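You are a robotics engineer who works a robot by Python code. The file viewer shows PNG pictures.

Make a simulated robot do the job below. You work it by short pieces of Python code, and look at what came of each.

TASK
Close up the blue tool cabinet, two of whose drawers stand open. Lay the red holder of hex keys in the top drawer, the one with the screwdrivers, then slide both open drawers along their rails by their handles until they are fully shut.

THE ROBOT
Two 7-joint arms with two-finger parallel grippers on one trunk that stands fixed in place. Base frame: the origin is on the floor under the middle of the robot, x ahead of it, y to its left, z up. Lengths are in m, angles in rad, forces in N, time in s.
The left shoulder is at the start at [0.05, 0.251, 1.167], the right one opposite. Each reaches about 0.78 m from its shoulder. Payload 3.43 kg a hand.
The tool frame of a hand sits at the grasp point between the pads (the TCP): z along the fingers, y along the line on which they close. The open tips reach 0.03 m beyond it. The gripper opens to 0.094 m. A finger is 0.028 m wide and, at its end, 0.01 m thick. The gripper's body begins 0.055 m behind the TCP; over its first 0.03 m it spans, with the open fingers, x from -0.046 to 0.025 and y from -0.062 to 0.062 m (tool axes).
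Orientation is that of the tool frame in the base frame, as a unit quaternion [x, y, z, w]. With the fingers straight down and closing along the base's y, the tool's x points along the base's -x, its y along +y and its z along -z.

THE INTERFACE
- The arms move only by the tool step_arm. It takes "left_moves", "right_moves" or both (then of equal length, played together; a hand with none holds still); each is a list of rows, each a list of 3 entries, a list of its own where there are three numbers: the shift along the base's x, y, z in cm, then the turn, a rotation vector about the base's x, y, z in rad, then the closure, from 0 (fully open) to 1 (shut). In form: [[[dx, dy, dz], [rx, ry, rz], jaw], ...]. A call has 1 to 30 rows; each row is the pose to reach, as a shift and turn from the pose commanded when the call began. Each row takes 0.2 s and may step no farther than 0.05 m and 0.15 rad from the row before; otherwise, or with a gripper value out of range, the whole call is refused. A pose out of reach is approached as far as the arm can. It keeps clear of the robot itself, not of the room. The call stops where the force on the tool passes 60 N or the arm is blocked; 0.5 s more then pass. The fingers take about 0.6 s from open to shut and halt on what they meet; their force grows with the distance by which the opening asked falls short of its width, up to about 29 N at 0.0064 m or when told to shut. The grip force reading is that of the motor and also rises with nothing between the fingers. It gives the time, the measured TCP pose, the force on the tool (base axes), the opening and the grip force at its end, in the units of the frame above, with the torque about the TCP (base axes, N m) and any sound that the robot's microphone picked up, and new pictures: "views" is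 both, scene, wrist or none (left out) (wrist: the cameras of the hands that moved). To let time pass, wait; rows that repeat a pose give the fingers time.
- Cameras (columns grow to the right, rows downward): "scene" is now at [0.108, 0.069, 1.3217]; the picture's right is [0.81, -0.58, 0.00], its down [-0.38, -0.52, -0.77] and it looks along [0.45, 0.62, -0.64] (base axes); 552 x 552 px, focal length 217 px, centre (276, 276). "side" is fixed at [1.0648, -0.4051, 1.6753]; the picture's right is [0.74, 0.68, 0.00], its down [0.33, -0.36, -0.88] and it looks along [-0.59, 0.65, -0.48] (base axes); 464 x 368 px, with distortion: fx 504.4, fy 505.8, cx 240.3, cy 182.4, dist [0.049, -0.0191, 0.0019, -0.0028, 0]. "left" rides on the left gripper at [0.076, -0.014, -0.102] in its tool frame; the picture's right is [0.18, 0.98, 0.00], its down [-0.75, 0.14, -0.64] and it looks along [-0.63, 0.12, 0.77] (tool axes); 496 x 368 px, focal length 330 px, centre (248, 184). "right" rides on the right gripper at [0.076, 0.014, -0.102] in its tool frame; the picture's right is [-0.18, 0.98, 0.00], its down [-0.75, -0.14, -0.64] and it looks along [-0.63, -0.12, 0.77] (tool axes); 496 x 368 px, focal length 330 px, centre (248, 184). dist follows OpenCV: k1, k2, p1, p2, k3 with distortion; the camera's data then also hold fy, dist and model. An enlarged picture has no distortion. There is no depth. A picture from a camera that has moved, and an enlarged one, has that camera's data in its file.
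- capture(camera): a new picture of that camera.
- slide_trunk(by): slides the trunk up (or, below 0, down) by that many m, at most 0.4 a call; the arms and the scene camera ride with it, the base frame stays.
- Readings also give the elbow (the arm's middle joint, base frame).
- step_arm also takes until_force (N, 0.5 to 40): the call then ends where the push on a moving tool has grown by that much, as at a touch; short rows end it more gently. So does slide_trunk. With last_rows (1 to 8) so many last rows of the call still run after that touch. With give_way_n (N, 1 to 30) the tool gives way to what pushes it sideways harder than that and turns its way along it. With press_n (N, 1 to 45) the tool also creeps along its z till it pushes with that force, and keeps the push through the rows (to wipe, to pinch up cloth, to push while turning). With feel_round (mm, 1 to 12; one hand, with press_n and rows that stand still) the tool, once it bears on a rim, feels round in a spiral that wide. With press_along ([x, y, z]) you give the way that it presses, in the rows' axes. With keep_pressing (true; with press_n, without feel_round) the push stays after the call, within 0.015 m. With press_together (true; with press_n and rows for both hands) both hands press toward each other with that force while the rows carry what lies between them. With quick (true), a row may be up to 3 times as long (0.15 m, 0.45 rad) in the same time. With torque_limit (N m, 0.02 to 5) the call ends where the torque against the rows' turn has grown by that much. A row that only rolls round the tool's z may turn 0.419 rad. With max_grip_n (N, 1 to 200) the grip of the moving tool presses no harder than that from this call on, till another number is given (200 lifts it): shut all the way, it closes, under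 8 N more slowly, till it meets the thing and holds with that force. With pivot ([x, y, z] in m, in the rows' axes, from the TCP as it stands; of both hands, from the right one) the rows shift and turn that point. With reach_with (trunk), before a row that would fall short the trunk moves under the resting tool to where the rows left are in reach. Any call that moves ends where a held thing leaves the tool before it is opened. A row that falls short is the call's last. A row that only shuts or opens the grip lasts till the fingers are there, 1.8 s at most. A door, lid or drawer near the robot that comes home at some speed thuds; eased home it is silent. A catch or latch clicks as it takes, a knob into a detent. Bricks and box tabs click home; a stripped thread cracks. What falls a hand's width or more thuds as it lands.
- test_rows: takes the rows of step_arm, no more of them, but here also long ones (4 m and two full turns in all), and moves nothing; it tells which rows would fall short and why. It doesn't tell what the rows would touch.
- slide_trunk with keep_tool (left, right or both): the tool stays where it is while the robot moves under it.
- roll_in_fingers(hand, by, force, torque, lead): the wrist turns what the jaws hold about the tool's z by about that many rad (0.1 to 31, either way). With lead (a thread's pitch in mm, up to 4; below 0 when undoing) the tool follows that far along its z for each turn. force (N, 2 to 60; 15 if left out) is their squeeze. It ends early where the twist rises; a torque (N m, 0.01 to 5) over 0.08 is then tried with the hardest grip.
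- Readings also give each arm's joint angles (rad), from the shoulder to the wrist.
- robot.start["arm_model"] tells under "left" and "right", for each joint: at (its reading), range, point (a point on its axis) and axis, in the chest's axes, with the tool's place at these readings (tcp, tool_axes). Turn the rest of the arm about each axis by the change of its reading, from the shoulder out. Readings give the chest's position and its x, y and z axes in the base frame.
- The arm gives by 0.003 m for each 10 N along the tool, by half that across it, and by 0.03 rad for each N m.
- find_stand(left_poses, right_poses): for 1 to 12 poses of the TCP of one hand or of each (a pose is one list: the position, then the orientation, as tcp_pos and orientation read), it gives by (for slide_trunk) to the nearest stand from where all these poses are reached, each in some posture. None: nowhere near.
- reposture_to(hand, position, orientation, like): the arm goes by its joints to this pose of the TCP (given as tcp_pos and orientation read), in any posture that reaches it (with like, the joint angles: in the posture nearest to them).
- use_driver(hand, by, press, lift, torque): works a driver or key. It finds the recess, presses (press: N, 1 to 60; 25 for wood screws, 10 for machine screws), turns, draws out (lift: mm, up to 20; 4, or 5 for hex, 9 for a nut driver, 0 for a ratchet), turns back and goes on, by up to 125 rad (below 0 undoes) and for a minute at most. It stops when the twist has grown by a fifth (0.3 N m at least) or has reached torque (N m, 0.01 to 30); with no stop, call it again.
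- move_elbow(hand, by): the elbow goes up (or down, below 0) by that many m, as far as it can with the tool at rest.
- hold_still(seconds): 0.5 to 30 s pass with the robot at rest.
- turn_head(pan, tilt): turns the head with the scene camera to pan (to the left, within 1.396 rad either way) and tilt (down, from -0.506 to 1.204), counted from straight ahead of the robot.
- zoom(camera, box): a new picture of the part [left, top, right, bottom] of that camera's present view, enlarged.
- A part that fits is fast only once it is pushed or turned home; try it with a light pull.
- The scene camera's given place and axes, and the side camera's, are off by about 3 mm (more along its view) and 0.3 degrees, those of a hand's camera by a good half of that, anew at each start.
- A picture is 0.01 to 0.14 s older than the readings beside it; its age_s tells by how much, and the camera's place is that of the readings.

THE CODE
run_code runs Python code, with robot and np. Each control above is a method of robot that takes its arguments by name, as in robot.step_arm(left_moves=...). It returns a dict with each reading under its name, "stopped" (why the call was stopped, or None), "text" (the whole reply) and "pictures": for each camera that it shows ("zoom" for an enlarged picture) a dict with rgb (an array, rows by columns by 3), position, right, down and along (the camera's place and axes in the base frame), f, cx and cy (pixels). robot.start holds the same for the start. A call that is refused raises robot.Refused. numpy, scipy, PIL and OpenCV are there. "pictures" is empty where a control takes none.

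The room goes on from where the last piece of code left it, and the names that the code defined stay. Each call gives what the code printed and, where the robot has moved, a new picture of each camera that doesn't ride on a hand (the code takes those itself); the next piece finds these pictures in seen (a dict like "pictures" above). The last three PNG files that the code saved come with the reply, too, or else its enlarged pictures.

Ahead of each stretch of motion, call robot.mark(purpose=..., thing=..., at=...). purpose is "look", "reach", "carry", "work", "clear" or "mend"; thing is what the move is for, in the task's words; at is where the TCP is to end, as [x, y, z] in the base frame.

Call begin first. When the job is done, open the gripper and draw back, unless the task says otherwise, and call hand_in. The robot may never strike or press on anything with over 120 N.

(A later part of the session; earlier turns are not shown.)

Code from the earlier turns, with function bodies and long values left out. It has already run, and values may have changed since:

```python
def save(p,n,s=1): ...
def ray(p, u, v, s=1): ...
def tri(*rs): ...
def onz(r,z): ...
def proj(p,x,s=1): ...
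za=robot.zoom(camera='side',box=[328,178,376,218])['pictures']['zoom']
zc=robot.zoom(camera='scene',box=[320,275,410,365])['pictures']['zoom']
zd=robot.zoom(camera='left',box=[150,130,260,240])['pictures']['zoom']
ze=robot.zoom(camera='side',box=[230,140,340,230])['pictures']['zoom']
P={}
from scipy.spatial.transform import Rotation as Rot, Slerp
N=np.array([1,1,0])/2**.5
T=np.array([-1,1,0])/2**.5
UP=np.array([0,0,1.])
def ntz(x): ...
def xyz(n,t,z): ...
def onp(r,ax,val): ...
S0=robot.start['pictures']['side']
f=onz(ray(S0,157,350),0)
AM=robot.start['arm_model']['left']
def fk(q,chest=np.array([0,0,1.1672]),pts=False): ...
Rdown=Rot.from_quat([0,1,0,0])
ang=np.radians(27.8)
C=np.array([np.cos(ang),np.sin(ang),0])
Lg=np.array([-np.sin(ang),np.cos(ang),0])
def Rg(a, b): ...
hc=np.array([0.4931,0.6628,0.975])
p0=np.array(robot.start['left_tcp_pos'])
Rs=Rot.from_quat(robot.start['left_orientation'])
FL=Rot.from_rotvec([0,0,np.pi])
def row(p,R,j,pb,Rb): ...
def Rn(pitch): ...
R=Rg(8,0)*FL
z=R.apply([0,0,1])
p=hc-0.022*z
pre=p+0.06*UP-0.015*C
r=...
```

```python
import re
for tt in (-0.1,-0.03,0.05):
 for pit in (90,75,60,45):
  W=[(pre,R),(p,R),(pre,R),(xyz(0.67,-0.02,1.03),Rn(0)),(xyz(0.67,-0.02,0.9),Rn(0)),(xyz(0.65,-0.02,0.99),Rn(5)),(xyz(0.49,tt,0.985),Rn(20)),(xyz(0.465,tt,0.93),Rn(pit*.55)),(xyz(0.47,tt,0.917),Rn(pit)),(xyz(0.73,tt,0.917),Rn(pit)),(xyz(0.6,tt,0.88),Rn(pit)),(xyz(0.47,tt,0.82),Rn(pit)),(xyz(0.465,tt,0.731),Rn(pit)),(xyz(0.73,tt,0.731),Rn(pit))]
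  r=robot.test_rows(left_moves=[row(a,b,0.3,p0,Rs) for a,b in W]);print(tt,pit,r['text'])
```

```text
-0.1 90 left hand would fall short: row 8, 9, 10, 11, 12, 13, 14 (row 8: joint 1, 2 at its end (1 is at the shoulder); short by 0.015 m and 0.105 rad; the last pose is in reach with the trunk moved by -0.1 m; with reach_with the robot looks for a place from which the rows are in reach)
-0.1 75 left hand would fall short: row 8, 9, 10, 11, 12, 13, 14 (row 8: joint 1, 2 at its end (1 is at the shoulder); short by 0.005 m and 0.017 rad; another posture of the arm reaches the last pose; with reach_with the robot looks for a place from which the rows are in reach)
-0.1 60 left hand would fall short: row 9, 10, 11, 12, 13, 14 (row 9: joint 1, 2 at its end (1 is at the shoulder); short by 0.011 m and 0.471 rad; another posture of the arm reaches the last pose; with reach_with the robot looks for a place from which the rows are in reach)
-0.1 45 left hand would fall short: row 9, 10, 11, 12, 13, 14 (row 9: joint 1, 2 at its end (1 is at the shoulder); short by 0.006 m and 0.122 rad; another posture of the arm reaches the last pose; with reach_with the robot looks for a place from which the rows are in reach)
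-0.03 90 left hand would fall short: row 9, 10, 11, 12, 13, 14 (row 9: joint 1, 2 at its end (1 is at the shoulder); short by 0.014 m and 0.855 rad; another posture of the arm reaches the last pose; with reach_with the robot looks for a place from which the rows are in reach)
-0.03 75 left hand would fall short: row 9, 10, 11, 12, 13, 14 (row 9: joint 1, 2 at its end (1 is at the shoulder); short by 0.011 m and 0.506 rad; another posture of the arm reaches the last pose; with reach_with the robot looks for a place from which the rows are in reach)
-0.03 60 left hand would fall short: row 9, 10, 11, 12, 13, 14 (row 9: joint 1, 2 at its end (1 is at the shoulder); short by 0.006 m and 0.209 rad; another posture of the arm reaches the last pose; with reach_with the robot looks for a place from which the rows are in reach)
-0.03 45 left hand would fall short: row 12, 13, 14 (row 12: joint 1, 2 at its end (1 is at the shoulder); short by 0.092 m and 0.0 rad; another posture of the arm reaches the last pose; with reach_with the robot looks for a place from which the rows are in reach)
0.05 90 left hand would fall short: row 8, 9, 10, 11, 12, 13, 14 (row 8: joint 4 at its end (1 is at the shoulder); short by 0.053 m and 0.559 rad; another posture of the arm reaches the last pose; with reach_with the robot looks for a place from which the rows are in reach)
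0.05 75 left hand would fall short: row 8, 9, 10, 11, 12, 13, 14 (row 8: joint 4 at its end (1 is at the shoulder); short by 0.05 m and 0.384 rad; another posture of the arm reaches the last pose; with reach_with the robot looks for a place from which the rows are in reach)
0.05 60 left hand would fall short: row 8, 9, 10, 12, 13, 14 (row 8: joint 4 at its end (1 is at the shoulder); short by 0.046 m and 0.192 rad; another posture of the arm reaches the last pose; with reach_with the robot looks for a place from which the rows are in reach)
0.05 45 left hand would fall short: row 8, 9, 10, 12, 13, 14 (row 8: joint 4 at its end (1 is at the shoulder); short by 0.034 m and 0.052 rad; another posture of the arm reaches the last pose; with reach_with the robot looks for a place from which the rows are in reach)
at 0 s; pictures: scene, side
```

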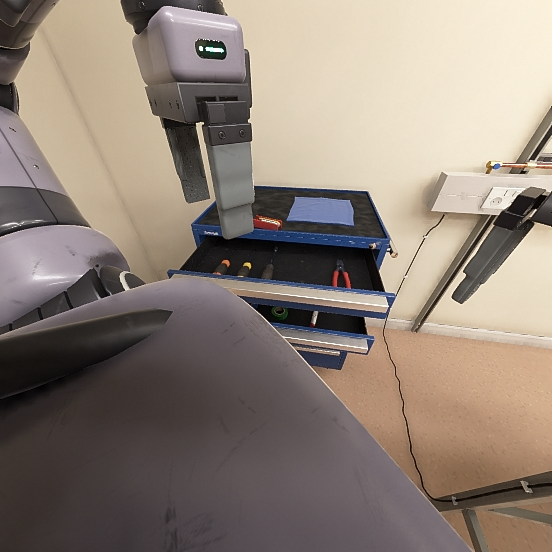

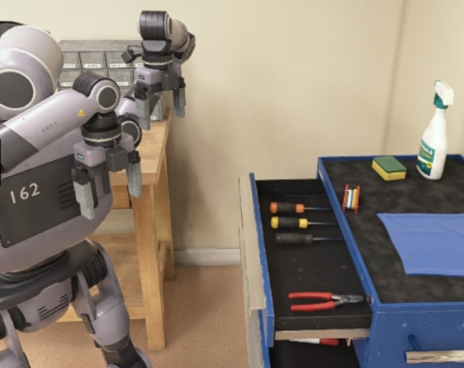

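```python
from scipy.optimize import least_squares
rng=np.array(AM['range']);q0=np.array(AM['at'])
def ik(p,R,qi,w=0.02,chest=np.array([0,0,1.1672]),qref=None,m=0.08):
    qref=qi if qref is None else qref
    def f(q):
        t,Rt=fk(q,chest)
        return np.r_[(t-p)*10,Rot.from_matrix(Rt@R.as_matrix().T).as_rotvec()*3,w*(q-qref)]
    s=least_squares(f,np.clip(qi,rng[:,0]+m+1e-3,rng[:,1]-m-1e-3),bounds=(rng[:,0]+m,rng[:,1]-m))
    return s.x,np.linalg.norm(s.fun[:6])
np.set_printoptions(precision=3,suppress=True,linewidth=160)
for flip in (0,1):
    F=FL if flip else Rot.identity()
    R=Rg(7,5)*F;z=R.apply([0,0,1]);p=hc-0.022*z;pre=p+0.09*UP-0.03*C
    for q3 in (-2.2,-1.8,-1.4,-1.0,-0.5):
        qi=np.array([1.6,0.9,q3,0.7,-1.5-0*q3,1.5,-1.0 if flip else -2.8])
        q,e=ik(pre,R,qi,w=np.array([1,1,20,1,1,1,1])*0.003)
        path=np.array([fk(q0+(q-q0)*s)[0] for s in np.linspace(0,1,11)])
        d=(pre-p0)/np.linalg.norm(pre-p0)
        print(flip,q,round(e,4),'elbow',fk(q,pts=True)[2][3],'dev',np.linalg.norm(np.cross(path-p0,d),axis=1).max().round(3),'minz',path[:,2].min().round(3))
```

```text
0 [ 2.255  1.162 -2.486  1.874 -2.059  1.332 -2.922] 2.8542 elbow [0.16  0.519 1.237] dev 0.184 minz 0.987
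0 [ 2.255  1.162 -2.486  1.874 -2.059  1.332 -2.922] 2.8542 elbow [0.16  0.519 1.237] dev 0.184 minz 0.987
0 [ 2.255  1.162 -2.486  1.874 -2.059  1.332 -2.922] 2.8542 elbow [0.16  0.519 1.237] dev 0.184 minz 0.987
0 [ 2.255  1.162 -2.486  1.874 -2.059  1.332 -2.922] 2.8542 elbow [0.16  0.519 1.237] dev 0.184 minz 0.987
0 [ 2.255  1.162 -2.486  1.874 -2.059  1.332 -2.922] 2.8542 elbow [0.16  0.519 1.237] dev 0.184 minz 0.987
1 [ 2.131  1.065 -2.199  0.782 -1.401  1.558 -1.437] 0.0 elbow [0.191 0.504 1.241] dev 0.08 minz 1.049
1 [ 1.946  1.104 -1.8    0.782 -1.635  1.656 -1.432] 0.0 elbow [0.192 0.508 1.218] dev 0.067 minz 1.066
1 [ 1.746  1.107 -1.401  0.782 -1.857  1.747 -1.448] 0.0 elbow [0.198 0.508 1.197] dev 0.08 minz 1.079
1 [ 1.558  1.073 -1.001  0.782 -2.096  1.835 -1.487] 0.0 elbow [0.207 0.505 1.176] dev 0.097 minz 1.087
1 [ 1.399  0.992 -0.581  0.782 -2.402  1.927 -1.565] 0.0005 elbow [0.222 0.494 1.154] dev 0.12 minz 1.087
at 0 s; pictures: none, as the robot has not moved
```

```python
R=Rg(7,5)*FL;z=R.apply([0,0,1]);p=hc-0.022*z;pre=p+0.07*UP-0.02*C
qpre,e=ik(pre,R,np.array([1.85,1.1,-1.6,0.7,-1.7,1.7,-1.43]),w=np.array([1,1,20,1,1,1,1])*0.003)
print(qpre,e,pre)
for s in np.linspace(0,1,11):
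    t,Rt,o=fk(q0+(qpre-q0)*s,pts=True);print(round(s,1),t,ntz(t),Rt[:,2],'elb',o[3],'wr',o[5])
def sim(W,q,chest=np.array([0,0,1.1672])):
    t,Rt=fk(q,chest);Rc=Rot.from_matrix(Rt)
    for a,b in W:
        sl=Slerp([0,1],Rot.concatenate([Rc,b]));em=0
        for s in np.linspace(0,1,9)[1:]:
            q,e=ik(t+(a-t)*s,sl(s),q,w=0.03,chest=chest,qref=q+0.05*(rng.mean(1)-q));em=max(e,em)
        t,Rc=a,b;o=fk(q,chest,pts=True)[2]
        print(ntz(a),q,round(em,3),'elb',o[3],'wr',o[5])
    return q
for tt,pit in ((0.0,90),(0.05,90),(0.05,60)):
    print(tt,pit)
    W=[(p,R),(pre,R),(xyz(0.67,-0.02,1.03),Rn(0)),(xyz(0.67,-0.02,0.9),Rn(0)),(xyz(0.65,-0.02,0.99),Rn(5)),(xyz(0.5,tt,0.985),Rn(15)),(xyz(0.475,tt,0.93),Rn(pit*.55)),(xyz(0.47,tt,0.917),Rn(pit)),(xyz(0.73,tt,0.917),Rn(pit)),(xyz(0.6,tt,0.88),Rn(pit)),(xyz(0.47,tt,0.82),Rn(pit)),(xyz(0.465,tt,0.731),Rn(pit)),(xyz(0.73,tt,0.731),Rn(pit))]
    sim(W,qpre)
```

```text
[ 1.794  1.078 -1.6    0.714 -1.73   1.648 -1.465] 3.1482634897187e-07 [0.474 0.651 1.067]
0.0 [0.187 0.286 1.254] [0.334 0.07  1.254] [ 0. -0. -1.] elb [0.013 0.491 1.34 ] wr [0.187 0.286 1.444]
0.1 [0.225 0.33  1.273] [0.393 0.075 1.273] [ 0.132 -0.176 -0.976] elb [0.003 0.511 1.307] wr [0.2   0.364 1.458]
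0.2 [0.259 0.386 1.277] [0.456 0.089 1.276] [ 0.248 -0.301 -0.921] elb [0.003 0.527 1.272] wr [0.212 0.443 1.451]
0.3 [0.293 0.443 1.262] [0.52  0.106 1.262] [ 0.333 -0.379 -0.863] elb [0.012 0.538 1.238] wr [0.23  0.515 1.426]
0.4 [0.327 0.494 1.23 ] [0.58  0.118 1.23 ] [ 0.381 -0.418 -0.825] elb [0.029 0.546 1.209] wr [0.255 0.573 1.387]
0.5 [0.362 0.532 1.187] [0.632 0.12  1.187] [ 0.39  -0.425 -0.817] elb [0.054 0.549 1.186] wr [0.288 0.613 1.342]
0.6 [0.396 0.559 1.139] [0.675 0.115 1.139] [ 0.364 -0.401 -0.841] elb [0.084 0.548 1.17 ] wr [0.327 0.635 1.299]
0.7 [0.426 0.578 1.096] [0.71  0.107 1.096] [ 0.308 -0.34  -0.888] elb [0.116 0.542 1.164] wr [0.368 0.643 1.265]
0.8 [0.45  0.596 1.065] [0.74  0.103 1.065] [ 0.233 -0.233 -0.944] elb [0.149 0.533 1.168] wr [0.406 0.64  1.244]
0.9 [0.467 0.619 1.053] [0.767 0.108 1.053] [ 0.15  -0.074 -0.986] elb [0.179 0.52  1.181] wr [0.438 0.633 1.24 ]
1.0 [0.474 0.651 1.067] [0.795 0.125 1.067] [ 0.067  0.134 -0.989] elb [0.205 0.504 1.202] wr [0.461 0.625 1.255]
0.0 90
[0.814 0.119 0.997] [ 1.588  0.991 -1.505  0.533 -1.726  1.501 -1.538] 0.0 elb [0.23  0.489 1.172] wr [0.479 0.634 1.185]
[0.795 0.125 1.067] [ 1.721  1.076 -1.441  0.714 -1.825  1.683 -1.472] 0.0 elb [0.207 0.504 1.193] wr [0.461 0.625 1.255]
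[ 0.67 -0.02  1.03] [ 1.508  1.076 -1.294  1.316 -1.657  1.777 -0.558] 0.0 elb [0.208 0.504 1.163] wr [0.488 0.46  1.22 ]
[ 0.67 -0.02  0.9 ] [ 1.214  1.063 -1.292  1.296 -1.726  1.491 -0.57 ] 0.0 elb [0.203 0.502 1.116] wr [0.488 0.46  1.09 ]
[ 0.65 -0.02  0.99] [ 1.308  1.142 -1.174  1.527 -1.767  1.685 -0.442] 0.0 elb [0.188 0.514 1.138] wr [0.462 0.434 1.179]
[0.5   0.    0.985] [ 1.109  1.335 -1.064  2.295 -1.874  1.716  0.111] 0.0 elb [0.132 0.536 1.137] wr [0.319 0.319 1.169]
[0.475 0.    0.93 ] [ 1.195  1.075 -1.756  2.433 -2.772  1.927  0.589] 0.23 elb [0.196 0.504 1.106] wr [0.255 0.228 1.043]
[0.47  0.    0.917] [ 1.652  0.671 -2.486  2.163 -2.782  1.927  1.045] 1.261 elb [0.291 0.427 1.171] wr [0.289 0.217 0.972]
[0.73  0.    0.917] [ 1.609  0.68  -2.486  1.46  -2.782  1.557  0.869] 1.091 elb [0.29  0.429 1.161] wr [0.447 0.326 0.941]
[ 0.6  -0.    0.88] [ 1.489  0.595 -2.486  1.776 -2.782  1.927  1.086] 0.894 elb [0.301 0.408 1.131] wr [0.348 0.241 0.9  ]
[0.47 0.   0.82] [ 1.249  0.441 -2.486  1.715 -2.782  1.927  1.246] 1.1 elb [0.305 0.367 1.065] wr [0.286 0.199 0.831]
[0.465 0.    0.731] [ 0.893  0.233 -2.486  1.224 -2.782  1.927  1.341] 1.068 elb [0.268 0.308 0.971] wr [0.254 0.178 0.714]
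[0.73  0.    0.731] [ 0.748  0.221 -2.486  0.115 -2.782  1.04   1.086] 0.728 elb [0.238 0.304 0.941] wr [0.423 0.359 0.727]
0.05 90
[0.814 0.119 0.997] [ 1.588  0.991 -1.505  0.533 -1.726  1.501 -1.538] 0.0 elb [0.23  0.489 1.172] wr [0.479 0.634 1.185]
[0.795 0.125 1.067] [ 1.721  1.076 -1.441  0.714 -1.825  1.683 -1.472] 0.0 elb [0.207 0.504 1.193] wr [0.461 0.625 1.255]
[ 0.67 -0.02  1.03] [ 1.508  1.076 -1.294  1.316 -1.657  1.777 -0.558] 0.0 elb [0.208 0.504 1.163] wr [0.488 0.46  1.22 ]
[ 0.67 -0.02  0.9 ] [ 1.214  1.063 -1.292  1.296 -1.726  1.491 -0.57 ] 0.0 elb [0.203 0.502 1.116] wr [0.488 0.46  1.09 ]
[ 0.65 -0.02  0.99] [ 1.308  1.142 -1.174  1.527 -1.767  1.685 -0.442] 0.0 elb [0.188 0.514 1.138] wr [0.462 0.434 1.179]
[0.5   0.05  0.985] [ 1.026  1.57  -1.02   2.379 -1.829  1.581  0.022] 0.0 elb [0.07  0.549 1.167] wr [0.283 0.354 1.169]
[0.475 0.05  0.93 ] [ 1.508  1.16  -2.194  2.433 -2.782  1.77   0.712] 0.511 elb [0.183 0.517 1.147] wr [0.244 0.263 1.025]
[0.47  0.05  0.917] [ 1.669  0.796 -2.486  2.236 -2.782  1.927  1.019] 1.464 elb [0.268 0.455 1.173] wr [0.277 0.237 0.983]
[0.73  0.05  0.917] [ 1.623  0.77  -2.486  1.507 -2.782  1.561  0.86 ] 1.317 elb [0.273 0.449 1.163] wr [0.434 0.351 0.944]
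[0.6  0.05 0.88] [ 1.482  0.683 -2.486  1.817 -2.782  1.927  1.098] 1.133 elb [0.286 0.429 1.13 ] wr [0.336 0.263 0.9  ]
[0.47 0.05 0.82] [ 1.222  0.53  -2.486  1.756 -2.782  1.927  1.284] 1.301 elb [0.292 0.391 1.062] wr [0.27  0.223 0.829]
[0.465 0.05  0.731] [ 0.846  0.305 -2.486  1.243 -2.782  1.927  1.408] 1.266 elb [0.255 0.329 0.965] wr [0.231 0.207 0.704]
[0.73  0.05  0.731] [ 0.705  0.278 -2.486  0.115 -2.782  1.041  1.146] 0.895 elb [0.226 0.321 0.936] wr [0.399 0.392 0.717]
0.05 60
[0.814 0.119 0.997] [ 1.588  0.991 -1.505  0.533 -1.726  1.501 -1.538] 0.0 elb [0.23  0.489 1.172] wr [0.479 0.634 1.185]
[0.795 0.125 1.067] [ 1.721  1.076 -1.441  0.714 -1.825  1.683 -1.472] 0.0 elb [0.207 0.504 1.193] wr [0.461 0.625 1.255]
[ 0.67 -0.02  1.03] [ 1.508  1.076 -1.294  1.316 -1.657  1.777 -0.558] 0.0 elb [0.208 0.504 1.163] wr [0.488 0.46  1.22 ]
[ 0.67 -0.02  0.9 ] [ 1.214  1.063 -1.292  1.296 -1.726  1.491 -0.57 ] 0.0 elb [0.203 0.502 1.116] wr [0.488 0.46  1.09 ]
[ 0.65 -0.02  0.99] [ 1.308  1.142 -1.174  1.527 -1.767  1.685 -0.442] 0.0 elb [0.188 0.514 1.138] wr [0.462 0.434 1.179]
[0.5   0.05  0.985] [ 1.026  1.57  -1.02   2.379 -1.829  1.581  0.022] 0.0 elb [0.07  0.549 1.167] wr [0.283 0.354 1.169]
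[0.475 0.05  0.93 ] [ 0.561  1.363 -0.9    2.433 -2.45   1.661  0.239] 0.381 elb [0.101 0.539 1.109] wr [0.268 0.305 1.08 ]
[0.47  0.05  0.917] [ 1.623  0.896 -2.486  2.433 -2.782  1.927  1.04 ] 0.482 elb [0.246 0.476 1.162] wr [0.222 0.238 1.   ]
[0.73  0.05  0.917] [ 1.905  1.236 -2.486  1.775 -2.782  1.061  0.417] 0.378 elb [0.159 0.528 1.188] wr [0.377 0.434 1.024]
[0.6  0.05 0.88] [ 1.767  1.112 -2.486  2.131 -2.782  1.501  0.709] 0.458 elb [0.193 0.513 1.179] wr [0.31  0.322 0.997]
[0.47 0.05 0.82] [ 1.364  0.71  -2.486  2.23  -2.782  1.927  1.233] 0.492 elb [0.276 0.436 1.104] wr [0.211 0.22  0.923]
[0.465 0.05  0.731] [ 1.124  0.538 -2.486  1.896 -2.782  1.839  1.342] 0.462 elb [0.279 0.393 1.04 ] wr [0.206 0.209 0.83 ]
[0.73  0.05  0.731] [ 1.278  0.741 -2.486  1.144 -2.782  0.891  0.915] 0.596 elb [0.264 0.443 1.086] wr [0.403 0.422 0.834]
at 0 s; pictures: none, as the robot has not moved
```

```python
R=Rg(7,5);z=R.apply([0,0,1]);p=hc-0.022*z;pre=p+0.07*UP-0.02*C
d=(pre-p0)/np.linalg.norm(pre-p0)
for q3 in (-2.3,-1.9,-1.5,-1.0):
    qpre,e=ik(pre,R,np.array([1.85,1.1,q3,0.7,1.4,-1.7,-1.43]),w=np.array([1,1,20,1,1,1,1])*0.003)
    print(qpre,e,pre)
    for s in np.linspace(0,1,11):
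        t,Rt,o=fk(q0+(qpre-q0)*s,pts=True);print(round(s,1),ntz(t),Rt[:,2],'elb',o[3],'wr',o[5],np.linalg.norm(np.cross(t-p0,d)).round(3))
def Rn0(pitch,yaw=0): return Rot.from_rotvec(UP*np.radians(yaw))*Rn(pitch)*FL
for tt,pit,yaw in ((0.0,90,0),(0.05,90,-20)):
    print(tt,pit)
    W=[(p,R),(pre,R),(xyz(0.67,-0.02,1.03),Rn0(0,yaw)),(xyz(0.67,-0.02,0.9),Rn0(0,yaw)),(xyz(0.65,-0.02,0.99),Rn0(5,yaw)),(xyz(0.5,tt,0.985),Rn0(15,yaw)),(xyz(0.475,tt,0.93),Rn0(pit*.55,yaw)),(xyz(0.47,tt,0.917),Rn0(pit,yaw)),(xyz(0.73,tt,0.917),Rn0(pit,yaw)),(xyz(0.6,tt,0.88),Rn0(pit,yaw)),(xyz(0.47,tt,0.82),Rn0(pit,yaw)),(xyz(0.465,tt,0.731),Rn0(pit,yaw)),(xyz(0.73,tt,0.731),Rn0(pit,yaw))]
    sim(W,qpre)
```

```text
[ 2.092  1.019 -2.299  0.714  1.85  -1.483 -1.475] 2.04544487314086e-06 [0.474 0.651 1.067]
0.0 [0.334 0.07  1.254] [ 0. -0. -1.] elb [0.013 0.491 1.34 ] wr [0.187 0.286 1.444] 0.001
0.1 [0.339 0.023 1.302] [ 0.094 -0.617 -0.781] elb [0.001 0.512 1.303] wr [0.206 0.373 1.451] 0.066
0.2 [0.396 0.004 1.385] [ 0.274 -0.929 -0.248] elb [0.    0.529 1.264] wr [0.225 0.459 1.432] 0.159
0.3 [0.508 0.023 1.446] [ 0.486 -0.822  0.296] elb [0.012 0.541 1.228] wr [0.25  0.532 1.39 ] 0.25
0.4 [0.649 0.059 1.445] [ 0.699 -0.432  0.57 ] elb [0.034 0.547 1.198] wr [0.284 0.583 1.337] 0.298
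0.5 [0.778 0.084 1.373] [ 0.877 -0.007  0.481] elb [0.063 0.549 1.177] wr [0.325 0.611 1.282] 0.279
0.6 [0.863 0.087 1.26 ] [0.955 0.268 0.128] elb [0.097 0.546 1.167] wr [0.367 0.62  1.236] 0.208
0.7 [0.891 0.081 1.147] [ 0.88   0.359 -0.309] elb [0.131 0.538 1.169] wr [0.406 0.619 1.205] 0.121
0.8 [0.877 0.083 1.067] [ 0.658  0.329 -0.677] elb [0.162 0.527 1.183] wr [0.436 0.617 1.196] 0.059
0.9 [0.84 0.1  1.04] [ 0.356  0.246 -0.902] elb [0.187 0.513 1.207] wr [0.456 0.618 1.212] 0.032
1.0 [0.795 0.125 1.067] [ 0.067  0.134 -0.989] elb [0.203 0.497 1.24 ] wr [0.461 0.625 1.255] 0.0
[ 1.929  1.067 -1.9    0.714  1.591 -1.58  -1.46 ] 7.962107993769772e-07 [0.474 0.651 1.067]
0.0 [0.334 0.07  1.254] [ 0. -0. -1.] elb [0.013 0.491 1.34 ] wr [0.187 0.286 1.444] 0.001
0.1 [0.339 0.02  1.305] [ 0.126 -0.598 -0.791] elb [0.002 0.511 1.305] wr [0.202 0.367 1.455] 0.069
0.2 [0.392 0.    1.391] [ 0.314 -0.908 -0.276] elb [0.001 0.527 1.269] wr [0.217 0.45  1.444] 0.165
0.3 [0.496 0.023 1.464] [ 0.511 -0.816  0.27 ] elb [0.011 0.539 1.234] wr [0.237 0.522 1.412] 0.261
0.4 [0.632 0.07  1.478] [ 0.692 -0.427  0.582] elb [0.029 0.546 1.205] wr [0.266 0.578 1.367] 0.321
0.5 [0.764 0.112 1.422] [0.839 0.029 0.544] elb [0.056 0.549 1.183] wr [0.302 0.614 1.319] 0.318
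0.6 [0.858 0.13  1.317] [0.909 0.353 0.223] elb [0.087 0.547 1.169] wr [0.343 0.631 1.274] 0.256
0.7 [0.898 0.127 1.201] [ 0.855  0.472 -0.216] elb [0.12  0.541 1.167] wr [0.383 0.635 1.242] 0.163
0.8 [0.889 0.119 1.109] [ 0.663  0.427 -0.615] elb [0.152 0.531 1.174] wr [0.418 0.632 1.225] 0.075
0.9 [0.849 0.118 1.062] [ 0.375  0.295 -0.879] elb [0.181 0.518 1.192] wr [0.445 0.627 1.229] 0.02
1.0 [0.795 0.125 1.067] [ 0.067  0.134 -0.989] elb [0.202 0.503 1.217] wr [0.461 0.625 1.255] 0.0
[ 1.748  1.078 -1.5    0.714  1.352 -1.67  -1.469] 3.484859466524717e-07 [0.474 0.651 1.067]
0.0 [0.334 0.07  1.254] [ 0. -0. -1.] elb [0.013 0.491 1.34 ] wr [0.187 0.286 1.444] 0.001
0.1 [0.339 0.017 1.308] [ 0.153 -0.583 -0.798] elb [0.003 0.511 1.307] wr [0.199 0.362 1.459] 0.073
0.2 [ 0.388 -0.004  1.398] [ 0.346 -0.891 -0.293] elb [0.003 0.526 1.272] wr [0.211 0.441 1.454] 0.17
0.3 [0.485 0.022 1.479] [ 0.527 -0.809  0.259] elb [0.012 0.538 1.239] wr [0.227 0.513 1.43 ] 0.271
0.4 [0.616 0.078 1.507] [ 0.678 -0.423  0.601] elb [0.029 0.546 1.21 ] wr [0.252 0.571 1.392] 0.341
0.5 [0.748 0.133 1.464] [0.794 0.057 0.605] elb [0.054 0.549 1.186] wr [0.284 0.612 1.349] 0.352
0.6 [0.849 0.164 1.366] [0.851 0.422 0.312] elb [0.083 0.548 1.171] wr [0.322 0.636 1.307] 0.301
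0.7 [0.898 0.167 1.247] [ 0.811  0.57  -0.131] elb [0.116 0.542 1.164] wr [0.363 0.644 1.272] 0.209
0.8 [0.895 0.152 1.144] [ 0.649  0.517 -0.559] elb [0.148 0.533 1.166] wr [0.402 0.642 1.25 ] 0.111
0.9 [0.854 0.136 1.08 ] [ 0.381  0.344 -0.858] elb [0.179 0.52  1.177] wr [0.436 0.634 1.243] 0.035
1.0 [0.795 0.125 1.067] [ 0.067  0.134 -0.989] elb [0.206 0.504 1.196] wr [0.461 0.625 1.255] 0.0
[ 1.529  1.042 -1.001  0.714  1.039 -1.778 -1.512] 1.5502294431475908e-06 [0.474 0.651 1.067]
0.0 [0.334 0.07  1.254] [ 0. -0. -1.] elb [0.013 0.491 1.34 ] wr [0.187 0.286 1.444] 0.001
0.1 [0.339 0.013 1.311] [ 0.188 -0.569 -0.801] elb [0.006 0.511 1.308] wr [0.195 0.357 1.463] 0.078
0.2 [ 0.383 -0.007  1.407] [ 0.384 -0.873 -0.3  ] elb [0.007 0.527 1.274] wr [0.203 0.432 1.464] 0.177
0.3 [0.472 0.023 1.498] [ 0.54  -0.799  0.264] elb [0.017 0.538 1.241] wr [0.215 0.502 1.448] 0.283
0.4 [0.595 0.089 1.539] [ 0.647 -0.414  0.64 ] elb [0.034 0.546 1.211] wr [0.235 0.562 1.418] 0.363
0.5 [0.725 0.159 1.51 ] [0.72  0.09  0.688] elb [0.057 0.549 1.187] wr [0.263 0.608 1.38 ] 0.389
0.6 [0.832 0.204 1.42 ] [0.758 0.498 0.421] elb [0.086 0.547 1.168] wr [0.3   0.638 1.34 ] 0.352
0.7 [0.892 0.213 1.298] [ 0.732  0.68  -0.029] elb [0.118 0.541 1.157] wr [0.341 0.652 1.303] 0.265
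0.8 [0.898 0.191 1.181] [ 0.608  0.623 -0.492] elb [0.151 0.531 1.154] wr [0.384 0.652 1.275] 0.157
0.9 [0.859 0.157 1.1  ] [ 0.376  0.405 -0.833] elb [0.184 0.517 1.158] wr [0.425 0.642 1.258] 0.061
1.0 [0.795 0.125 1.067] [ 0.067  0.134 -0.989] elb [0.215 0.5   1.171] wr [0.461 0.625 1.255] 0.0
0.0 90
[0.814 0.119 0.997] [ 1.351  0.925 -0.737  0.534  0.844 -1.642 -1.605] 0.0 elb [0.239 0.481 1.14 ] wr [0.479 0.634 1.185]
[0.795 0.125 1.067] [ 1.382  0.963 -0.569  0.714  0.713 -1.867 -1.589] 0.0 elb [0.229 0.489 1.15 ] wr [0.461 0.625 1.255]
[ 0.67 -0.02  1.03] [ 1.248  1.006 -0.873  1.316  1.283 -1.927 -0.588] 0.0 elb [0.218 0.494 1.125] wr [0.488 0.46  1.22 ]
[ 0.67 -0.02  0.9 ] [ 0.898  0.959 -0.756  1.296  1.152 -1.685 -0.627] 0.0 elb [0.202 0.487 1.065] wr [0.488 0.46  1.09 ]
[ 0.65 -0.02  0.99] [ 0.951  1.005 -0.624  1.526  1.13  -1.898 -0.514] 0.0 elb [0.197 0.496 1.082] wr [0.462 0.434 1.179]
[0.5   0.    0.985] [ 0.675  1.214 -0.563  2.295  1.18  -1.883  0.049] 0.0 elb [0.135 0.526 1.089] wr [0.319 0.319 1.169]
[0.475 0.    0.93 ] [ 1.195  1.075 -1.755  2.433  0.369 -1.927  0.589] 0.23 elb [0.196 0.504 1.105] wr [0.255 0.228 1.043]
[0.47  0.    0.917] [ 0.018  0.798 -0.989  2.223 -1.135 -1.903  0.045] 0.603 elb [0.065 0.452 0.948] wr [0.198 0.198 0.917]
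[0.73  0.    0.917] [ 0.278  0.906 -0.624  1.606 -0.738 -1.2    0.215] 0.0 elb [0.119 0.478 0.986] wr [0.382 0.382 0.917]
[ 0.6  -0.    0.88] [-0.006  0.799 -0.634  1.887 -0.967 -1.465  0.194] 0.0 elb [0.065 0.456 0.951] wr [0.29 0.29 0.88]
[0.47 0.   0.82] [-0.198  0.571 -0.784  1.865 -1.309 -1.631  0.255] 0.0 elb [0.013 0.4   0.911] wr [0.198 0.198 0.82 ]
[0.465 0.    0.731] [-0.153  0.427 -0.813  1.461 -1.374 -1.569  0.521] 0.0 elb [0.021 0.361 0.891] wr [0.194 0.194 0.731]
[0.73  0.    0.731] [ 0.388  0.481 -0.737  0.706 -1.267 -1.018  0.831] 0.0 elb [0.166 0.377 0.923] wr [0.382 0.382 0.731]
0.05 90
[0.814 0.119 0.997] [ 1.351  0.925 -0.737  0.534  0.844 -1.642 -1.605] 0.0 elb [0.239 0.481 1.14 ] wr [0.479 0.634 1.185]
[0.795 0.125 1.067] [ 1.382  0.963 -0.569  0.714  0.713 -1.867 -1.589] 0.0 elb [0.229 0.489 1.15 ] wr [0.461 0.625 1.255]
[ 0.67 -0.02  1.03] [ 1.248  1.006 -0.872  1.316  1.283 -1.927 -0.937] 0.0 elb [0.218 0.494 1.125] wr [0.488 0.46  1.22 ]
[ 0.67 -0.02  0.9 ] [ 0.903  0.962 -0.765  1.296  1.158 -1.681 -0.974] 0.0 elb [0.202 0.487 1.066] wr [0.488 0.46  1.09 ]
[ 0.65 -0.02  0.99] [ 0.945  1.024 -0.625  1.532  1.163 -1.866 -0.86 ] 0.0 elb [0.193 0.499 1.084] wr [0.459 0.438 1.179]
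[0.5   0.05  0.985] [ 0.539  1.703 -0.587  2.389  1.369 -1.363 -0.35 ] 0.0 elb [0.05  0.548 1.2  ] wr [0.274 0.368 1.169]
[0.475 0.05  0.93 ] [-0.252  1.477 -0.477  2.433 -0.004 -1.23   0.208] 0.654 elb [0.058 0.547 1.127] wr [0.214 0.333 1.011]
[0.47  0.05  0.917] [-0.693  0.987 -0.434  2.347 -1.305 -1.356  0.321] 0.625 elb [-0.045  0.495  1.024] wr [0.125 0.287 0.917]
[0.73  0.05  0.917] [-0.185  1.079 -0.232  1.675 -0.967 -0.719  0.522] 0.0 elb [0.043 0.511 1.022] wr [0.309 0.471 0.917]
[0.6  0.05 0.88] [-0.517  0.933 -0.199  1.975 -1.167 -0.964  0.465] 0.0 elb [-0.022  0.488  1.   ] wr [0.217 0.379 0.88 ]
[0.47 0.05 0.82] [-0.619  0.72  -0.461  1.971 -1.534 -1.179  0.521] 0.0 elb [-0.069  0.441  0.97 ] wr [0.125 0.287 0.82 ]
[0.465 0.05  0.731] [-0.424  0.621 -0.655  1.567 -1.633 -1.251  0.756] 0.0 elb [-0.038  0.414  0.933] wr [0.121 0.284 0.731]
[0.73  0.05  0.731] [ 0.218  0.715 -0.757  0.823 -1.62  -0.844  1.247] 0.001 elb [0.115 0.436 0.942] wr [0.309 0.471 0.731]
at 0 s; pictures: none, as the robot has not moved
```

```python
def handpts(w=0.05):
    L=[]
    for x in (-0.014,0.014):
        for sy in (-1,1):
            for z_,th in ((0.03,0.01),(0.0,0.014),(-0.03,0.018)): L.append([x,sy*(w/2+th),z_])
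    for x in (-0.046,0.025):
        for y in (-0.062,0,0.062):
            for z_ in (-0.055,-0.085,-0.13): L.append([x,y,z_])
    for x in (0.06,0.1):
        for y in (-0.04,0.015):
            for z_ in (-0.085,-0.13): L.append([x,y,z_])
    return np.array(L)
def boxd(P_,lo,hi):
    Q=np.c_[P_@N,P_@T,P_[:,2]];d=np.maximum(np.array(lo)-Q,Q-np.array(hi))
    return (np.linalg.norm(np.maximum(d,0),axis=1)+np.minimum(d.max(1),0)).min()
def clr(t,Rt,w=0.05):
    H=handpts(w)@Rt.T+t
    return min(boxd(H,(0.521,-0.265,0.84),(0.57,0.363,0.931)),boxd(H,(0.773,-0.29,0),(1.25,0.39,0.971)))
R=Rg(7,5)*FL;z=R.apply([0,0,1]);p=hc-0.022*z;pre=p+0.07*UP-0.02*C
Rpl=Rg(0,0)*FL
qa,e=ik(xyz(0.66,-0.02,1.01),Rpl,np.array([1.4,1.1,-1.3,1.4,-1.7,1.7,-0.8]),w=0.003);print(qa,e)
qb,e=ik(xyz(0.66,-0.02,1.01),Rpl,np.array([-1.05,2.1,1.0,1.4,-1.4,1.5,-0.8]),w=0.003);print(qb,e)
for qs in (qa,qb):
  for tt,yaw in ((0.05,-20),(0.05,0),(0.2,0)):
    tgt=xyz(0.465,tt,0.917)
    qe,e=ik(tgt,Rn0(90,yaw),np.array([-0.6,0.95,-0.45,2.3,-1.3,-1.4,0.3]),w=0.003);print('END',tt,yaw,qe,e)
    a=fk(qs)[0];d=(tgt-a)/np.linalg.norm(tgt-a)
    for s in np.linspace(0,1,11):
        t,Rt,o=fk(qs+(qe-qs)*s,pts=True);print(round(s,1),ntz(t),ntz(Rt[:,2]),'elb',ntz(o[3]),'dev',np.linalg.norm(np.cross(t-a,d)).round(3),'clr',clr(t,Rt).round(3))
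```

```text
[ 1.441  1.101 -1.272  1.383 -1.664  1.74  -0.82 ] 3.40785730720633e-07
[-1.072  2.093  0.936  1.382 -1.295  1.432 -0.849] 1.135031566129018e-06
END 0.05 -20 [-0.675  1.001 -0.476  2.352 -1.313 -1.388  0.322] 6.881104439465702e-07
0.0 [ 0.66 -0.02  1.01] [ 0. -0. -1.] elb [0.501 0.217 1.153] dev 0.0 clr 0.072
0.1 [ 0.634 -0.077  0.951] [-0.009 -0.225 -0.974] elb [0.498 0.218 1.123] dev 0.081 clr 0.026
0.2 [ 0.595 -0.125  0.908] [-0.053 -0.452 -0.89 ] elb [0.49  0.225 1.093] dev 0.147 clr -0.016
0.3 [ 0.551 -0.161  0.883] [-0.093 -0.658 -0.747] elb [0.477 0.235 1.065] dev 0.193 clr -0.014
0.4 [ 0.51  -0.181  0.875] [-0.091 -0.824 -0.559] elb [0.461 0.25  1.042] dev 0.22 clr -0.021
0.5 [ 0.481 -0.184  0.879] [-0.019 -0.935 -0.355] elb [0.441 0.268 1.022] dev 0.227 clr -0.021
0.6 [ 0.466 -0.171  0.89 ] [ 0.13  -0.977 -0.169] elb [0.419 0.289 1.009] dev 0.215 clr -0.003
0.7 [ 0.463 -0.139  0.901] [ 0.339 -0.94  -0.034] elb [0.395 0.312 1.002] dev 0.183 clr -0.001
0.8 [ 0.467 -0.09   0.908] [ 0.573 -0.819  0.034] elb [0.37  0.335 1.003] dev 0.135 clr 0.015
0.9 [ 0.47  -0.026  0.913] [ 0.788 -0.615  0.038] elb [0.345 0.359 1.01 ] dev 0.072 clr 0.015
1.0 [0.465 0.05  0.917] [ 0.94  -0.342  0.   ] elb [0.322 0.381 1.025] dev 0.0 clr 0.023
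END 0.05 0 [-0.489  0.678 -0.522  2.308 -1.322 -1.575  0.043] 2.7867840869213565e-06
0.0 [ 0.66 -0.02  1.01] [ 0. -0. -1.] elb [0.501 0.217 1.153] dev 0.0 clr 0.072
0.1 [ 0.631 -0.096  0.957] [-0.003 -0.256 -0.967] elb [0.5   0.209 1.123] dev 0.095 clr 0.023
0.2 [ 0.584 -0.162  0.922] [-0.061 -0.513 -0.856] elb [0.494 0.205 1.09 ] dev 0.174 clr -0.024
0.3 [ 0.532 -0.211  0.907] [-0.12  -0.737 -0.665] elb [0.482 0.207 1.057] dev 0.234 clr -0.021
0.4 [ 0.488 -0.24   0.912] [-0.123 -0.901 -0.415] elb [0.465 0.214 1.024] dev 0.271 clr -0.018
0.5 [ 0.461 -0.247  0.928] [-0.028 -0.988 -0.152] elb [0.442 0.226 0.996] dev 0.282 clr 0.007
0.6 [ 0.454 -0.23   0.945] [ 0.171 -0.983  0.067] elb [0.414 0.243 0.971] dev 0.268 clr 0.013
0.7 [ 0.462 -0.19   0.954] [ 0.439 -0.877  0.195] elb [0.382 0.263 0.953] dev 0.227 clr 0.018
0.8 [ 0.475 -0.127  0.949] [ 0.715 -0.667  0.21 ] elb [0.347 0.286 0.943] dev 0.163 clr 0.002
0.9 [ 0.48  -0.045  0.934] [ 0.922 -0.365  0.129] elb [0.309 0.311 0.941] dev 0.084 clr 0.002
1.0 [0.465 0.05  0.917] [ 1. -0.  0.] elb [0.271 0.337 0.949] dev 0.0 clr 0.026
END 0.2 0 [-1.072  1.303 -0.386  2.34  -1.149 -1.927  0.724] 0.019622085118977454
0.0 [ 0.66 -0.02  1.01] [ 0. -0. -1.] elb [0.501 0.217 1.153] dev 0.0 clr 0.072
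0.1 [ 0.639 -0.069  0.94 ] [-0.01  -0.253 -0.968] elb [0.495 0.228 1.12 ] dev 0.088 clr 0.03
0.2 [ 0.607 -0.105  0.891] [-0.027 -0.494 -0.869] elb [0.483 0.245 1.092] dev 0.155 clr -0.014
0.3 [ 0.575 -0.126  0.862] [-0.009 -0.698 -0.716] elb [0.467 0.265 1.07 ] dev 0.199 clr -0.019
0.4 [ 0.548 -0.128  0.85 ] [ 0.071 -0.841 -0.536] elb [0.449 0.287 1.057] dev 0.219 clr -0.016
0.5 [ 0.532 -0.112  0.849] [ 0.22  -0.905 -0.363] elb [0.431 0.31  1.051] dev 0.216 clr -0.016
0.6 [ 0.524 -0.076  0.853] [ 0.421 -0.879 -0.224] elb [0.412 0.332 1.052] dev 0.194 clr -0.016
0.7 [ 0.519 -0.023  0.861] [ 0.637 -0.76  -0.131] elb [0.396 0.352 1.06 ] dev 0.157 clr -0.022
0.8 [0.511 0.045 0.871] [ 0.827 -0.556 -0.079] elb [0.383 0.369 1.073] dev 0.111 clr -0.02
0.9 [0.494 0.121 0.888] [ 0.956 -0.291 -0.045] elb [0.373 0.382 1.091] dev 0.059 clr -0.006
1.0 [0.465 0.199 0.916] [1.    0.001 0.001] elb [0.367 0.391 1.11 ] dev 0.002 clr 0.026
END 0.05 -20 [-0.675  1.001 -0.476  2.352 -1.313 -1.388  0.322] 6.881104439465702e-07
0.0 [ 0.66 -0.02  1.01] [ 0. -0. -1.] elb [0.495 0.214 1.234] dev 0.0 clr 0.072
0.1 [ 0.669 -0.01   0.97 ] [ 0.067 -0.162 -0.985] elb [0.487 0.245 1.223] dev 0.041 clr 0.064
0.2 [ 0.667 -0.003  0.934] [ 0.126 -0.326 -0.937] elb [0.477 0.275 1.209] dev 0.072 clr 0.043
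0.3 [0.654 0.001 0.904] [ 0.182 -0.487 -0.854] elb [0.464 0.301 1.192] dev 0.093 clr 0.007
0.4 [0.634 0.001 0.883] [ 0.247 -0.631 -0.735] elb [0.449 0.325 1.172] dev 0.104 clr -0.021
0.5 [ 0.608 -0.001  0.872] [ 0.328 -0.742 -0.585] elb [0.431 0.345 1.151] dev 0.103 clr -0.019
0.6 [ 0.58  -0.002  0.871] [ 0.431 -0.802 -0.415] elb [0.411 0.361 1.127] dev 0.094 clr -0.023
0.7 [0.551 0.001 0.878] [ 0.557 -0.794 -0.245] elb [0.39  0.373 1.102] dev 0.077 clr -0.019
0.8 [0.523 0.01  0.891] [ 0.696 -0.711 -0.102] elb [0.368 0.38  1.076] dev 0.054 clr -0.024
0.9 [0.495 0.026 0.906] [ 0.832 -0.554 -0.013] elb [0.345 0.383 1.05 ] dev 0.028 clr -0.012
1.0 [0.465 0.05  0.917] [ 0.94  -0.342  0.   ] elb [0.322 0.381 1.025] dev 0.0 clr 0.023
END 0.05 0 [-0.489  0.678 -0.522  2.308 -1.322 -1.575  0.043] 2.7867840869213565e-06
0.0 [ 0.66 -0.02  1.01] [ 0. -0. -1.] elb [0.495 0.214 1.234] dev 0.0 clr 0.072
0.1 [ 0.676 -0.003  0.974] [ 0.085 -0.195 -0.977] elb [0.484 0.254 1.221] dev 0.043 clr 0.056
0.2 [0.681 0.009 0.941] [ 0.17  -0.383 -0.908] elb [0.469 0.291 1.202] dev 0.075 clr 0.042
0.3 [0.674 0.016 0.915] [ 0.261 -0.554 -0.791] elb [0.451 0.322 1.178] dev 0.096 clr 0.022
0.4 [0.658 0.017 0.897] [ 0.363 -0.687 -0.629] elb [0.429 0.347 1.149] dev 0.103 clr -0.01
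0.5 [0.635 0.014 0.888] [ 0.48  -0.762 -0.436] elb [0.405 0.365 1.117] dev 0.1 clr -0.022
0.6 [0.608 0.012 0.889] [ 0.61  -0.757 -0.233] elb [0.379 0.375 1.083] dev 0.087 clr -0.016
0.7 [0.578 0.014 0.897] [ 0.746 -0.663 -0.055] elb [0.352 0.378 1.048] dev 0.067 clr -0.017
0.8 [0.545 0.021 0.906] [ 0.872 -0.486  0.061] elb [0.325 0.372 1.013] dev 0.045 clr -0.018
0.9 [0.508 0.034 0.914] [ 0.964 -0.251  0.084] elb [0.298 0.358 0.979] dev 0.021 clr -0.024
1.0 [0.465 0.05  0.917] [ 1. -0.  0.] elb [0.271 0.337 0.949] dev 0.0 clr 0.026
END 0.2 0 [-1.072  1.303 -0.386  2.34  -1.149 -1.927  0.724] 0.019622085118977454
0.0 [ 0.66 -0.02  1.01] [ 0. -0. -1.] elb [0.495 0.214 1.234] dev 0.0 clr 0.072
0.1 [ 0.665 -0.026  0.961] [ 0.066 -0.186 -0.98 ] elb [0.491 0.236 1.222] dev 0.049 clr 0.06
0.2 [ 0.66 -0.03  0.92] [ 0.125 -0.369 -0.921] elb [0.485 0.257 1.21 ] dev 0.088 clr 0.026
0.3 [ 0.648 -0.03   0.89 ] [ 0.19  -0.536 -0.822] elb [0.477 0.278 1.197] dev 0.115 clr -0.002
0.4 [ 0.631 -0.024  0.872] [ 0.275 -0.67  -0.689] elb [0.467 0.298 1.184] dev 0.129 clr -0.022
0.5 [ 0.611 -0.011  0.864] [ 0.388 -0.751 -0.534] elb [0.455 0.317 1.171] dev 0.131 clr -0.018
0.6 [0.59  0.012 0.865] [ 0.53  -0.761 -0.373] elb [0.441 0.335 1.158] dev 0.121 clr -0.021
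0.7 [0.567 0.045 0.873] [ 0.69  -0.687 -0.227] elb [0.425 0.351 1.145] dev 0.101 clr -0.024
0.8 [0.541 0.09  0.885] [ 0.843 -0.526 -0.112] elb [0.407 0.366 1.133] dev 0.073 clr -0.016
0.9 [0.508 0.142 0.899] [ 0.957 -0.289 -0.037] elb [0.388 0.38  1.121] dev 0.039 clr -0.021
1.0 [0.465 0.199 0.916] [1.    0.001 0.001] elb [0.367 0.391 1.11 ] dev 0.002 clr 0.026
at 0 s; pictures: none, as the robot has not moved
```

```python
for fl in (0,1):
 for yaw in (-20,-30):
  tgt=xyz(0.46,0.03,0.917)
  qe,e=ik(tgt,Rn0(90,yaw)*(FL if fl else Rot.identity()),np.array([-0.6,0.95,-0.45,2.3,-1.3,-1.4,0.3-np.pi*fl]),w=0.003);print('END',fl,yaw,qe,round(e,4))
  for sn,st,sz in ((0.6,0,1.08),(0.55,0,1.03),(0.5,0,1.0),(0.47,0,1.0),(0.5,0,1.03)):
    qs,e=ik(xyz(sn,st,sz),Rpl,qb,w=0.003)
    a=fk(qs)[0];d=(tgt-a)/np.linalg.norm(tgt-a)
    F=[fk(qs+(qe-qs)*s) for s in np.linspace(0,1,21)]
    rot=sum(Rot.from_matrix(F[i][1].T@F[i+1][1]).magnitude() for i in range(20))
    print((sn,st,sz),qs,round(e,3),'dev',max(np.linalg.norm(np.cross(t-a,d)) for t,_ in F).round(3),'clr',min(clr(t,Rt) for t,Rt in F).round(3),'minz',min(t[2] for t,_ in F).round(3),'rot',round(rot,2))
for yaw in (-20,-30):
  for fl in (0,1):
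    Rr=Rn0(90,yaw)*(FL if fl else Rot.identity())
    print(yaw,fl,[robot.find_stand(left_poses=[list(xyz(n_,0.03,z_))+list(Rr.as_quat())])['text'] for n_ in (0.46,0.74) for z_ in (0.917,0.731)])
```

```text
END 0 -20 [-0.592  0.92  -0.523  2.347 -1.315 -1.36   0.235] 0.0
(0.6, 0, 1.08) [-0.848  1.959  0.986  1.659 -1.31   1.645 -0.678] 0.0 dev 0.103 clr -0.024 minz 0.913 rot 3.14
(0.55, 0, 1.03) [-0.901  1.868  0.967  1.916 -1.384  1.551 -0.503] 0.0 dev 0.089 clr -0.024 minz 0.917 rot 3.13
(0.5, 0, 1.0) [-0.942  1.825  0.952  2.12  -1.447  1.489 -0.334] 0.0 dev 0.09 clr -0.004 minz 0.917 rot 3.14
(0.47, 0, 1.0) [-0.935  1.819  0.96   2.226 -1.448  1.49  -0.233] 0.0 dev 0.094 clr 0.002 minz 0.917 rot 3.16
(0.5, 0, 1.03) [-0.88   1.831  0.989  2.106 -1.382  1.565 -0.341] 0.0 dev 0.096 clr -0.008 minz 0.917 rot 3.15
END 0 -30 [-0.674  1.095 -0.492  2.346 -1.344 -1.28   0.405] 0.0
(0.6, 0, 1.08) [-0.848  1.959  0.986  1.659 -1.31   1.645 -0.678] 0.0 dev 0.104 clr -0.024 minz 0.903 rot 3.01
(0.55, 0, 1.03) [-0.901  1.868  0.967  1.916 -1.384  1.551 -0.503] 0.0 dev 0.091 clr -0.024 minz 0.916 rot 3.0
(0.5, 0, 1.0) [-0.942  1.825  0.952  2.12  -1.447  1.489 -0.334] 0.0 dev 0.093 clr 0.001 minz 0.917 rot 3.0
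(0.47, 0, 1.0) [-0.935  1.819  0.96   2.226 -1.448  1.49  -0.233] 0.0 dev 0.098 clr 0.01 minz 0.917 rot 3.02
(0.5, 0, 1.03) [-0.88   1.831  0.989  2.106 -1.382  1.565 -0.341] 0.0 dev 0.098 clr 0.001 minz 0.917 rot 3.01
END 1 -20 [-0.592  0.92  -0.523  2.347 -1.315 -1.36  -2.906] 0.0
(0.6, 0, 1.08) [-0.848  1.959  0.986  1.659 -1.31   1.645 -0.678] 0.0 dev 0.103 clr -0.024 minz 0.913 rot 2.49
(0.55, 0, 1.03) [-0.901  1.868  0.967  1.916 -1.384  1.551 -0.503] 0.0 dev 0.089 clr -0.006 minz 0.917 rot 2.65
(0.5, 0, 1.0) [-0.942  1.825  0.952  2.12  -1.447  1.489 -0.334] 0.0 dev 0.09 clr 0.002 minz 0.917 rot 2.81
(0.47, 0, 1.0) [-0.935  1.819  0.96   2.226 -1.448  1.49  -0.233] 0.0 dev 0.094 clr 0.014 minz 0.917 rot 2.92
(0.5, 0, 1.03) [-0.88   1.831  0.989  2.106 -1.382  1.565 -0.341] 0.0 dev 0.096 clr 0.008 minz 0.917 rot 2.83
END 1 -30 [-0.675  1.095 -0.492  2.346 -1.344 -1.28  -2.737] 0.0
(0.6, 0, 1.08) [-0.848  1.959  0.986  1.659 -1.31   1.645 -0.678] 0.0 dev 0.104 clr -0.023 minz 0.903 rot 2.33
(0.55, 0, 1.03) [-0.901  1.868  0.967  1.916 -1.384  1.551 -0.503] 0.0 dev 0.091 clr -0.016 minz 0.916 rot 2.47
(0.5, 0, 1.0) [-0.942  1.825  0.952  2.12  -1.447  1.489 -0.334] 0.0 dev 0.093 clr 0.004 minz 0.917 rot 2.63
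(0.47, 0, 1.0) [-0.935  1.819  0.96   2.226 -1.448  1.49  -0.233] 0.0 dev 0.098 clr 0.025 minz 0.917 rot 2.72
(0.5, 0, 1.03) [-0.88   1.831  0.989  2.106 -1.382  1.565 -0.341] 0.0 dev 0.098 clr 0.011 minz 0.917 rot 2.63
-20 0 ['by: 0.0', 'by: 0.0', 'by: 0.0', 'by: -0.2']
-20 1 ['by: 0.0', 'by: 0.0', 'by: 0.0', 'by: -0.2']
-30 0 ['by: 0.0', 'by: 0.0', 'by: 0.0', 'by: -0.2']
-30 1 ['by: 0.0', 'by: 0.0', 'by: 0.0', 'by: -0.2']
at 0 s; pictures: scene, side
```

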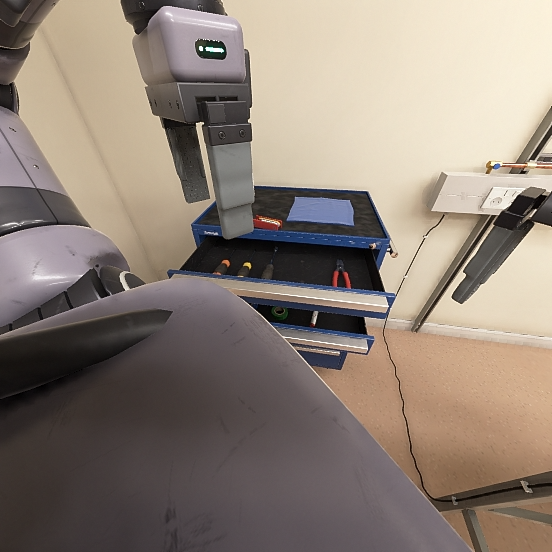

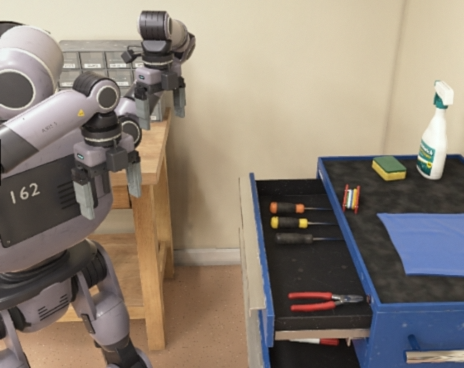

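```python
print('rim inner',ntz(onz(ray(za,62,0,2),0.970)),ntz(onz(ray(za,342,748,2),0.970)),'outer',ntz(onz(ray(za,14,0,2),0.970)))
for nm,u,v in (('ff',376,124),('fn',321,470),('bf',588,150),('bn',548,500)): print(nm,ntz(onz(ray(za,u,v,2),0.9866)))
cmd={'p':p0.copy(),'R':Rs,'j':0.0}
def jaw(w): return 1-w/0.094
def ease(n):
    u=np.linspace(0,1,401);v=np.minimum(1,np.minimum(u,1-u)/0.25);v=np.sin(v*np.pi/2)+0.03
    c=np.cumsum(v);c=(c-c[0])/(c[-1]-c[0]);return np.interp(np.arange(1,n+1)/n,u,c)
def bez(ctrl,s):
    Q=[np.array(c,float) for c in ctrl]
    while len(Q)>1: Q=[a+(b-a)*s for a,b in zip(Q[:-1],Q[1:])]
    return Q[0]
def plan(ctrl,R,j,n):
    sl=Slerp([0,1],Rot.concatenate([cmd['R'],R]))
    return [(bez([cmd['p']]+list(ctrl),s),sl(min(s,1)),cmd['j']+(j-cmd['j'])*min(1,s*1.3)) for s in ease(n)]
def rows(W): return [row(a,b,j,cmd['p'],cmd['R']) for a,b,j in W]
def test(W): 
    t=robot.test_rows(left_moves=rows(W))['text'];print(t);return t.startswith('every')
def go(W,**k):
    r=robot.step_arm(left_moves=rows(W),**k)
    if r['stopped']: cmd.update(p=np.array(r['left_tcp_pos']),R=Rot.from_quat(r['left_orientation']),j=W[-1][2])
    else: cmd.update(p=np.array(W[-1][0]),R=W[-1][1],j=W[-1][2])
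    print('\n'.join(l for l in r['text'].split('\n') if not l.startswith('right_')));print('ntz',ntz(r['left_tcp_pos']),'aim',ntz(W[-1][0]))
    return r
RG=Rg(8,6)*FL;zg=RG.apply([0,0,1])
pg=np.array([0.4931,0.6628,0.969])+0.014*Lg-0.03*zg
pre=pg-0.05*zg
print(pg,pre,np.linalg.norm(pg-0.19*zg-[0.05,0.2517,1.167]))
W=plan([pre+np.array([-0.04,-0.05,0.09]),pre],RG,jaw(0.054),22)
ok=test(W+[(pg,RG,0.4)])
if ok:
    robot.mark(purpose='reach',thing='red holder of hex keys',at=list(map(float,pg)))
    r=go(W,views='wrist');L1=r['pictures']['left'];save(L1,'l.png',2)
```

```text
rim inner [0.788 0.249 0.97 ] [0.783 0.035 0.97 ] outer [0.781 0.25  0.97 ]
ff [0.82  0.178 0.987]
fn [0.789 0.08  0.987]
bf [0.849 0.169 0.987]
bn [0.819 0.071 0.987]
[0.484 0.67  0.999] [0.481 0.663 1.048] 0.5729969816773812
every row is in reach
clock: 4.8
left_tcp_pos: [0.4815, 0.6612, 1.048]
left_orientation: [0.855, -0.511, -0.009, -0.086]
left_force: [0.8, -0.8, 0.2]
left_ft_torque: [-0.02, -0.01, 0.0]
left_grip_width: 0.0541
left_grip_force: 0.0
left_joint angles: [-1.0, 2.272, 0.291, 0.637, -0.798, 1.3, -1.59]
left_elbow: [0.2245, 0.4753, 1.2584]
left joints allow a turn about the tool's z of: [1.396, -4.887]
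trunk travel left (down, up): [-0.383, 0.049]
chest position: [-0.0002, 0.0004, 1.1692]
chest axes: [[1.0, 0.0, -0.0001], [0.0, 1.0, 0.0], [0.0001, 0.0, 1.0]]
head pan, tilt: [0.948, 0.698]
ntz [0.808 0.127 1.048] aim [0.808 0.129 1.048]
at 5 s; pictures: scene, side, l.png
```

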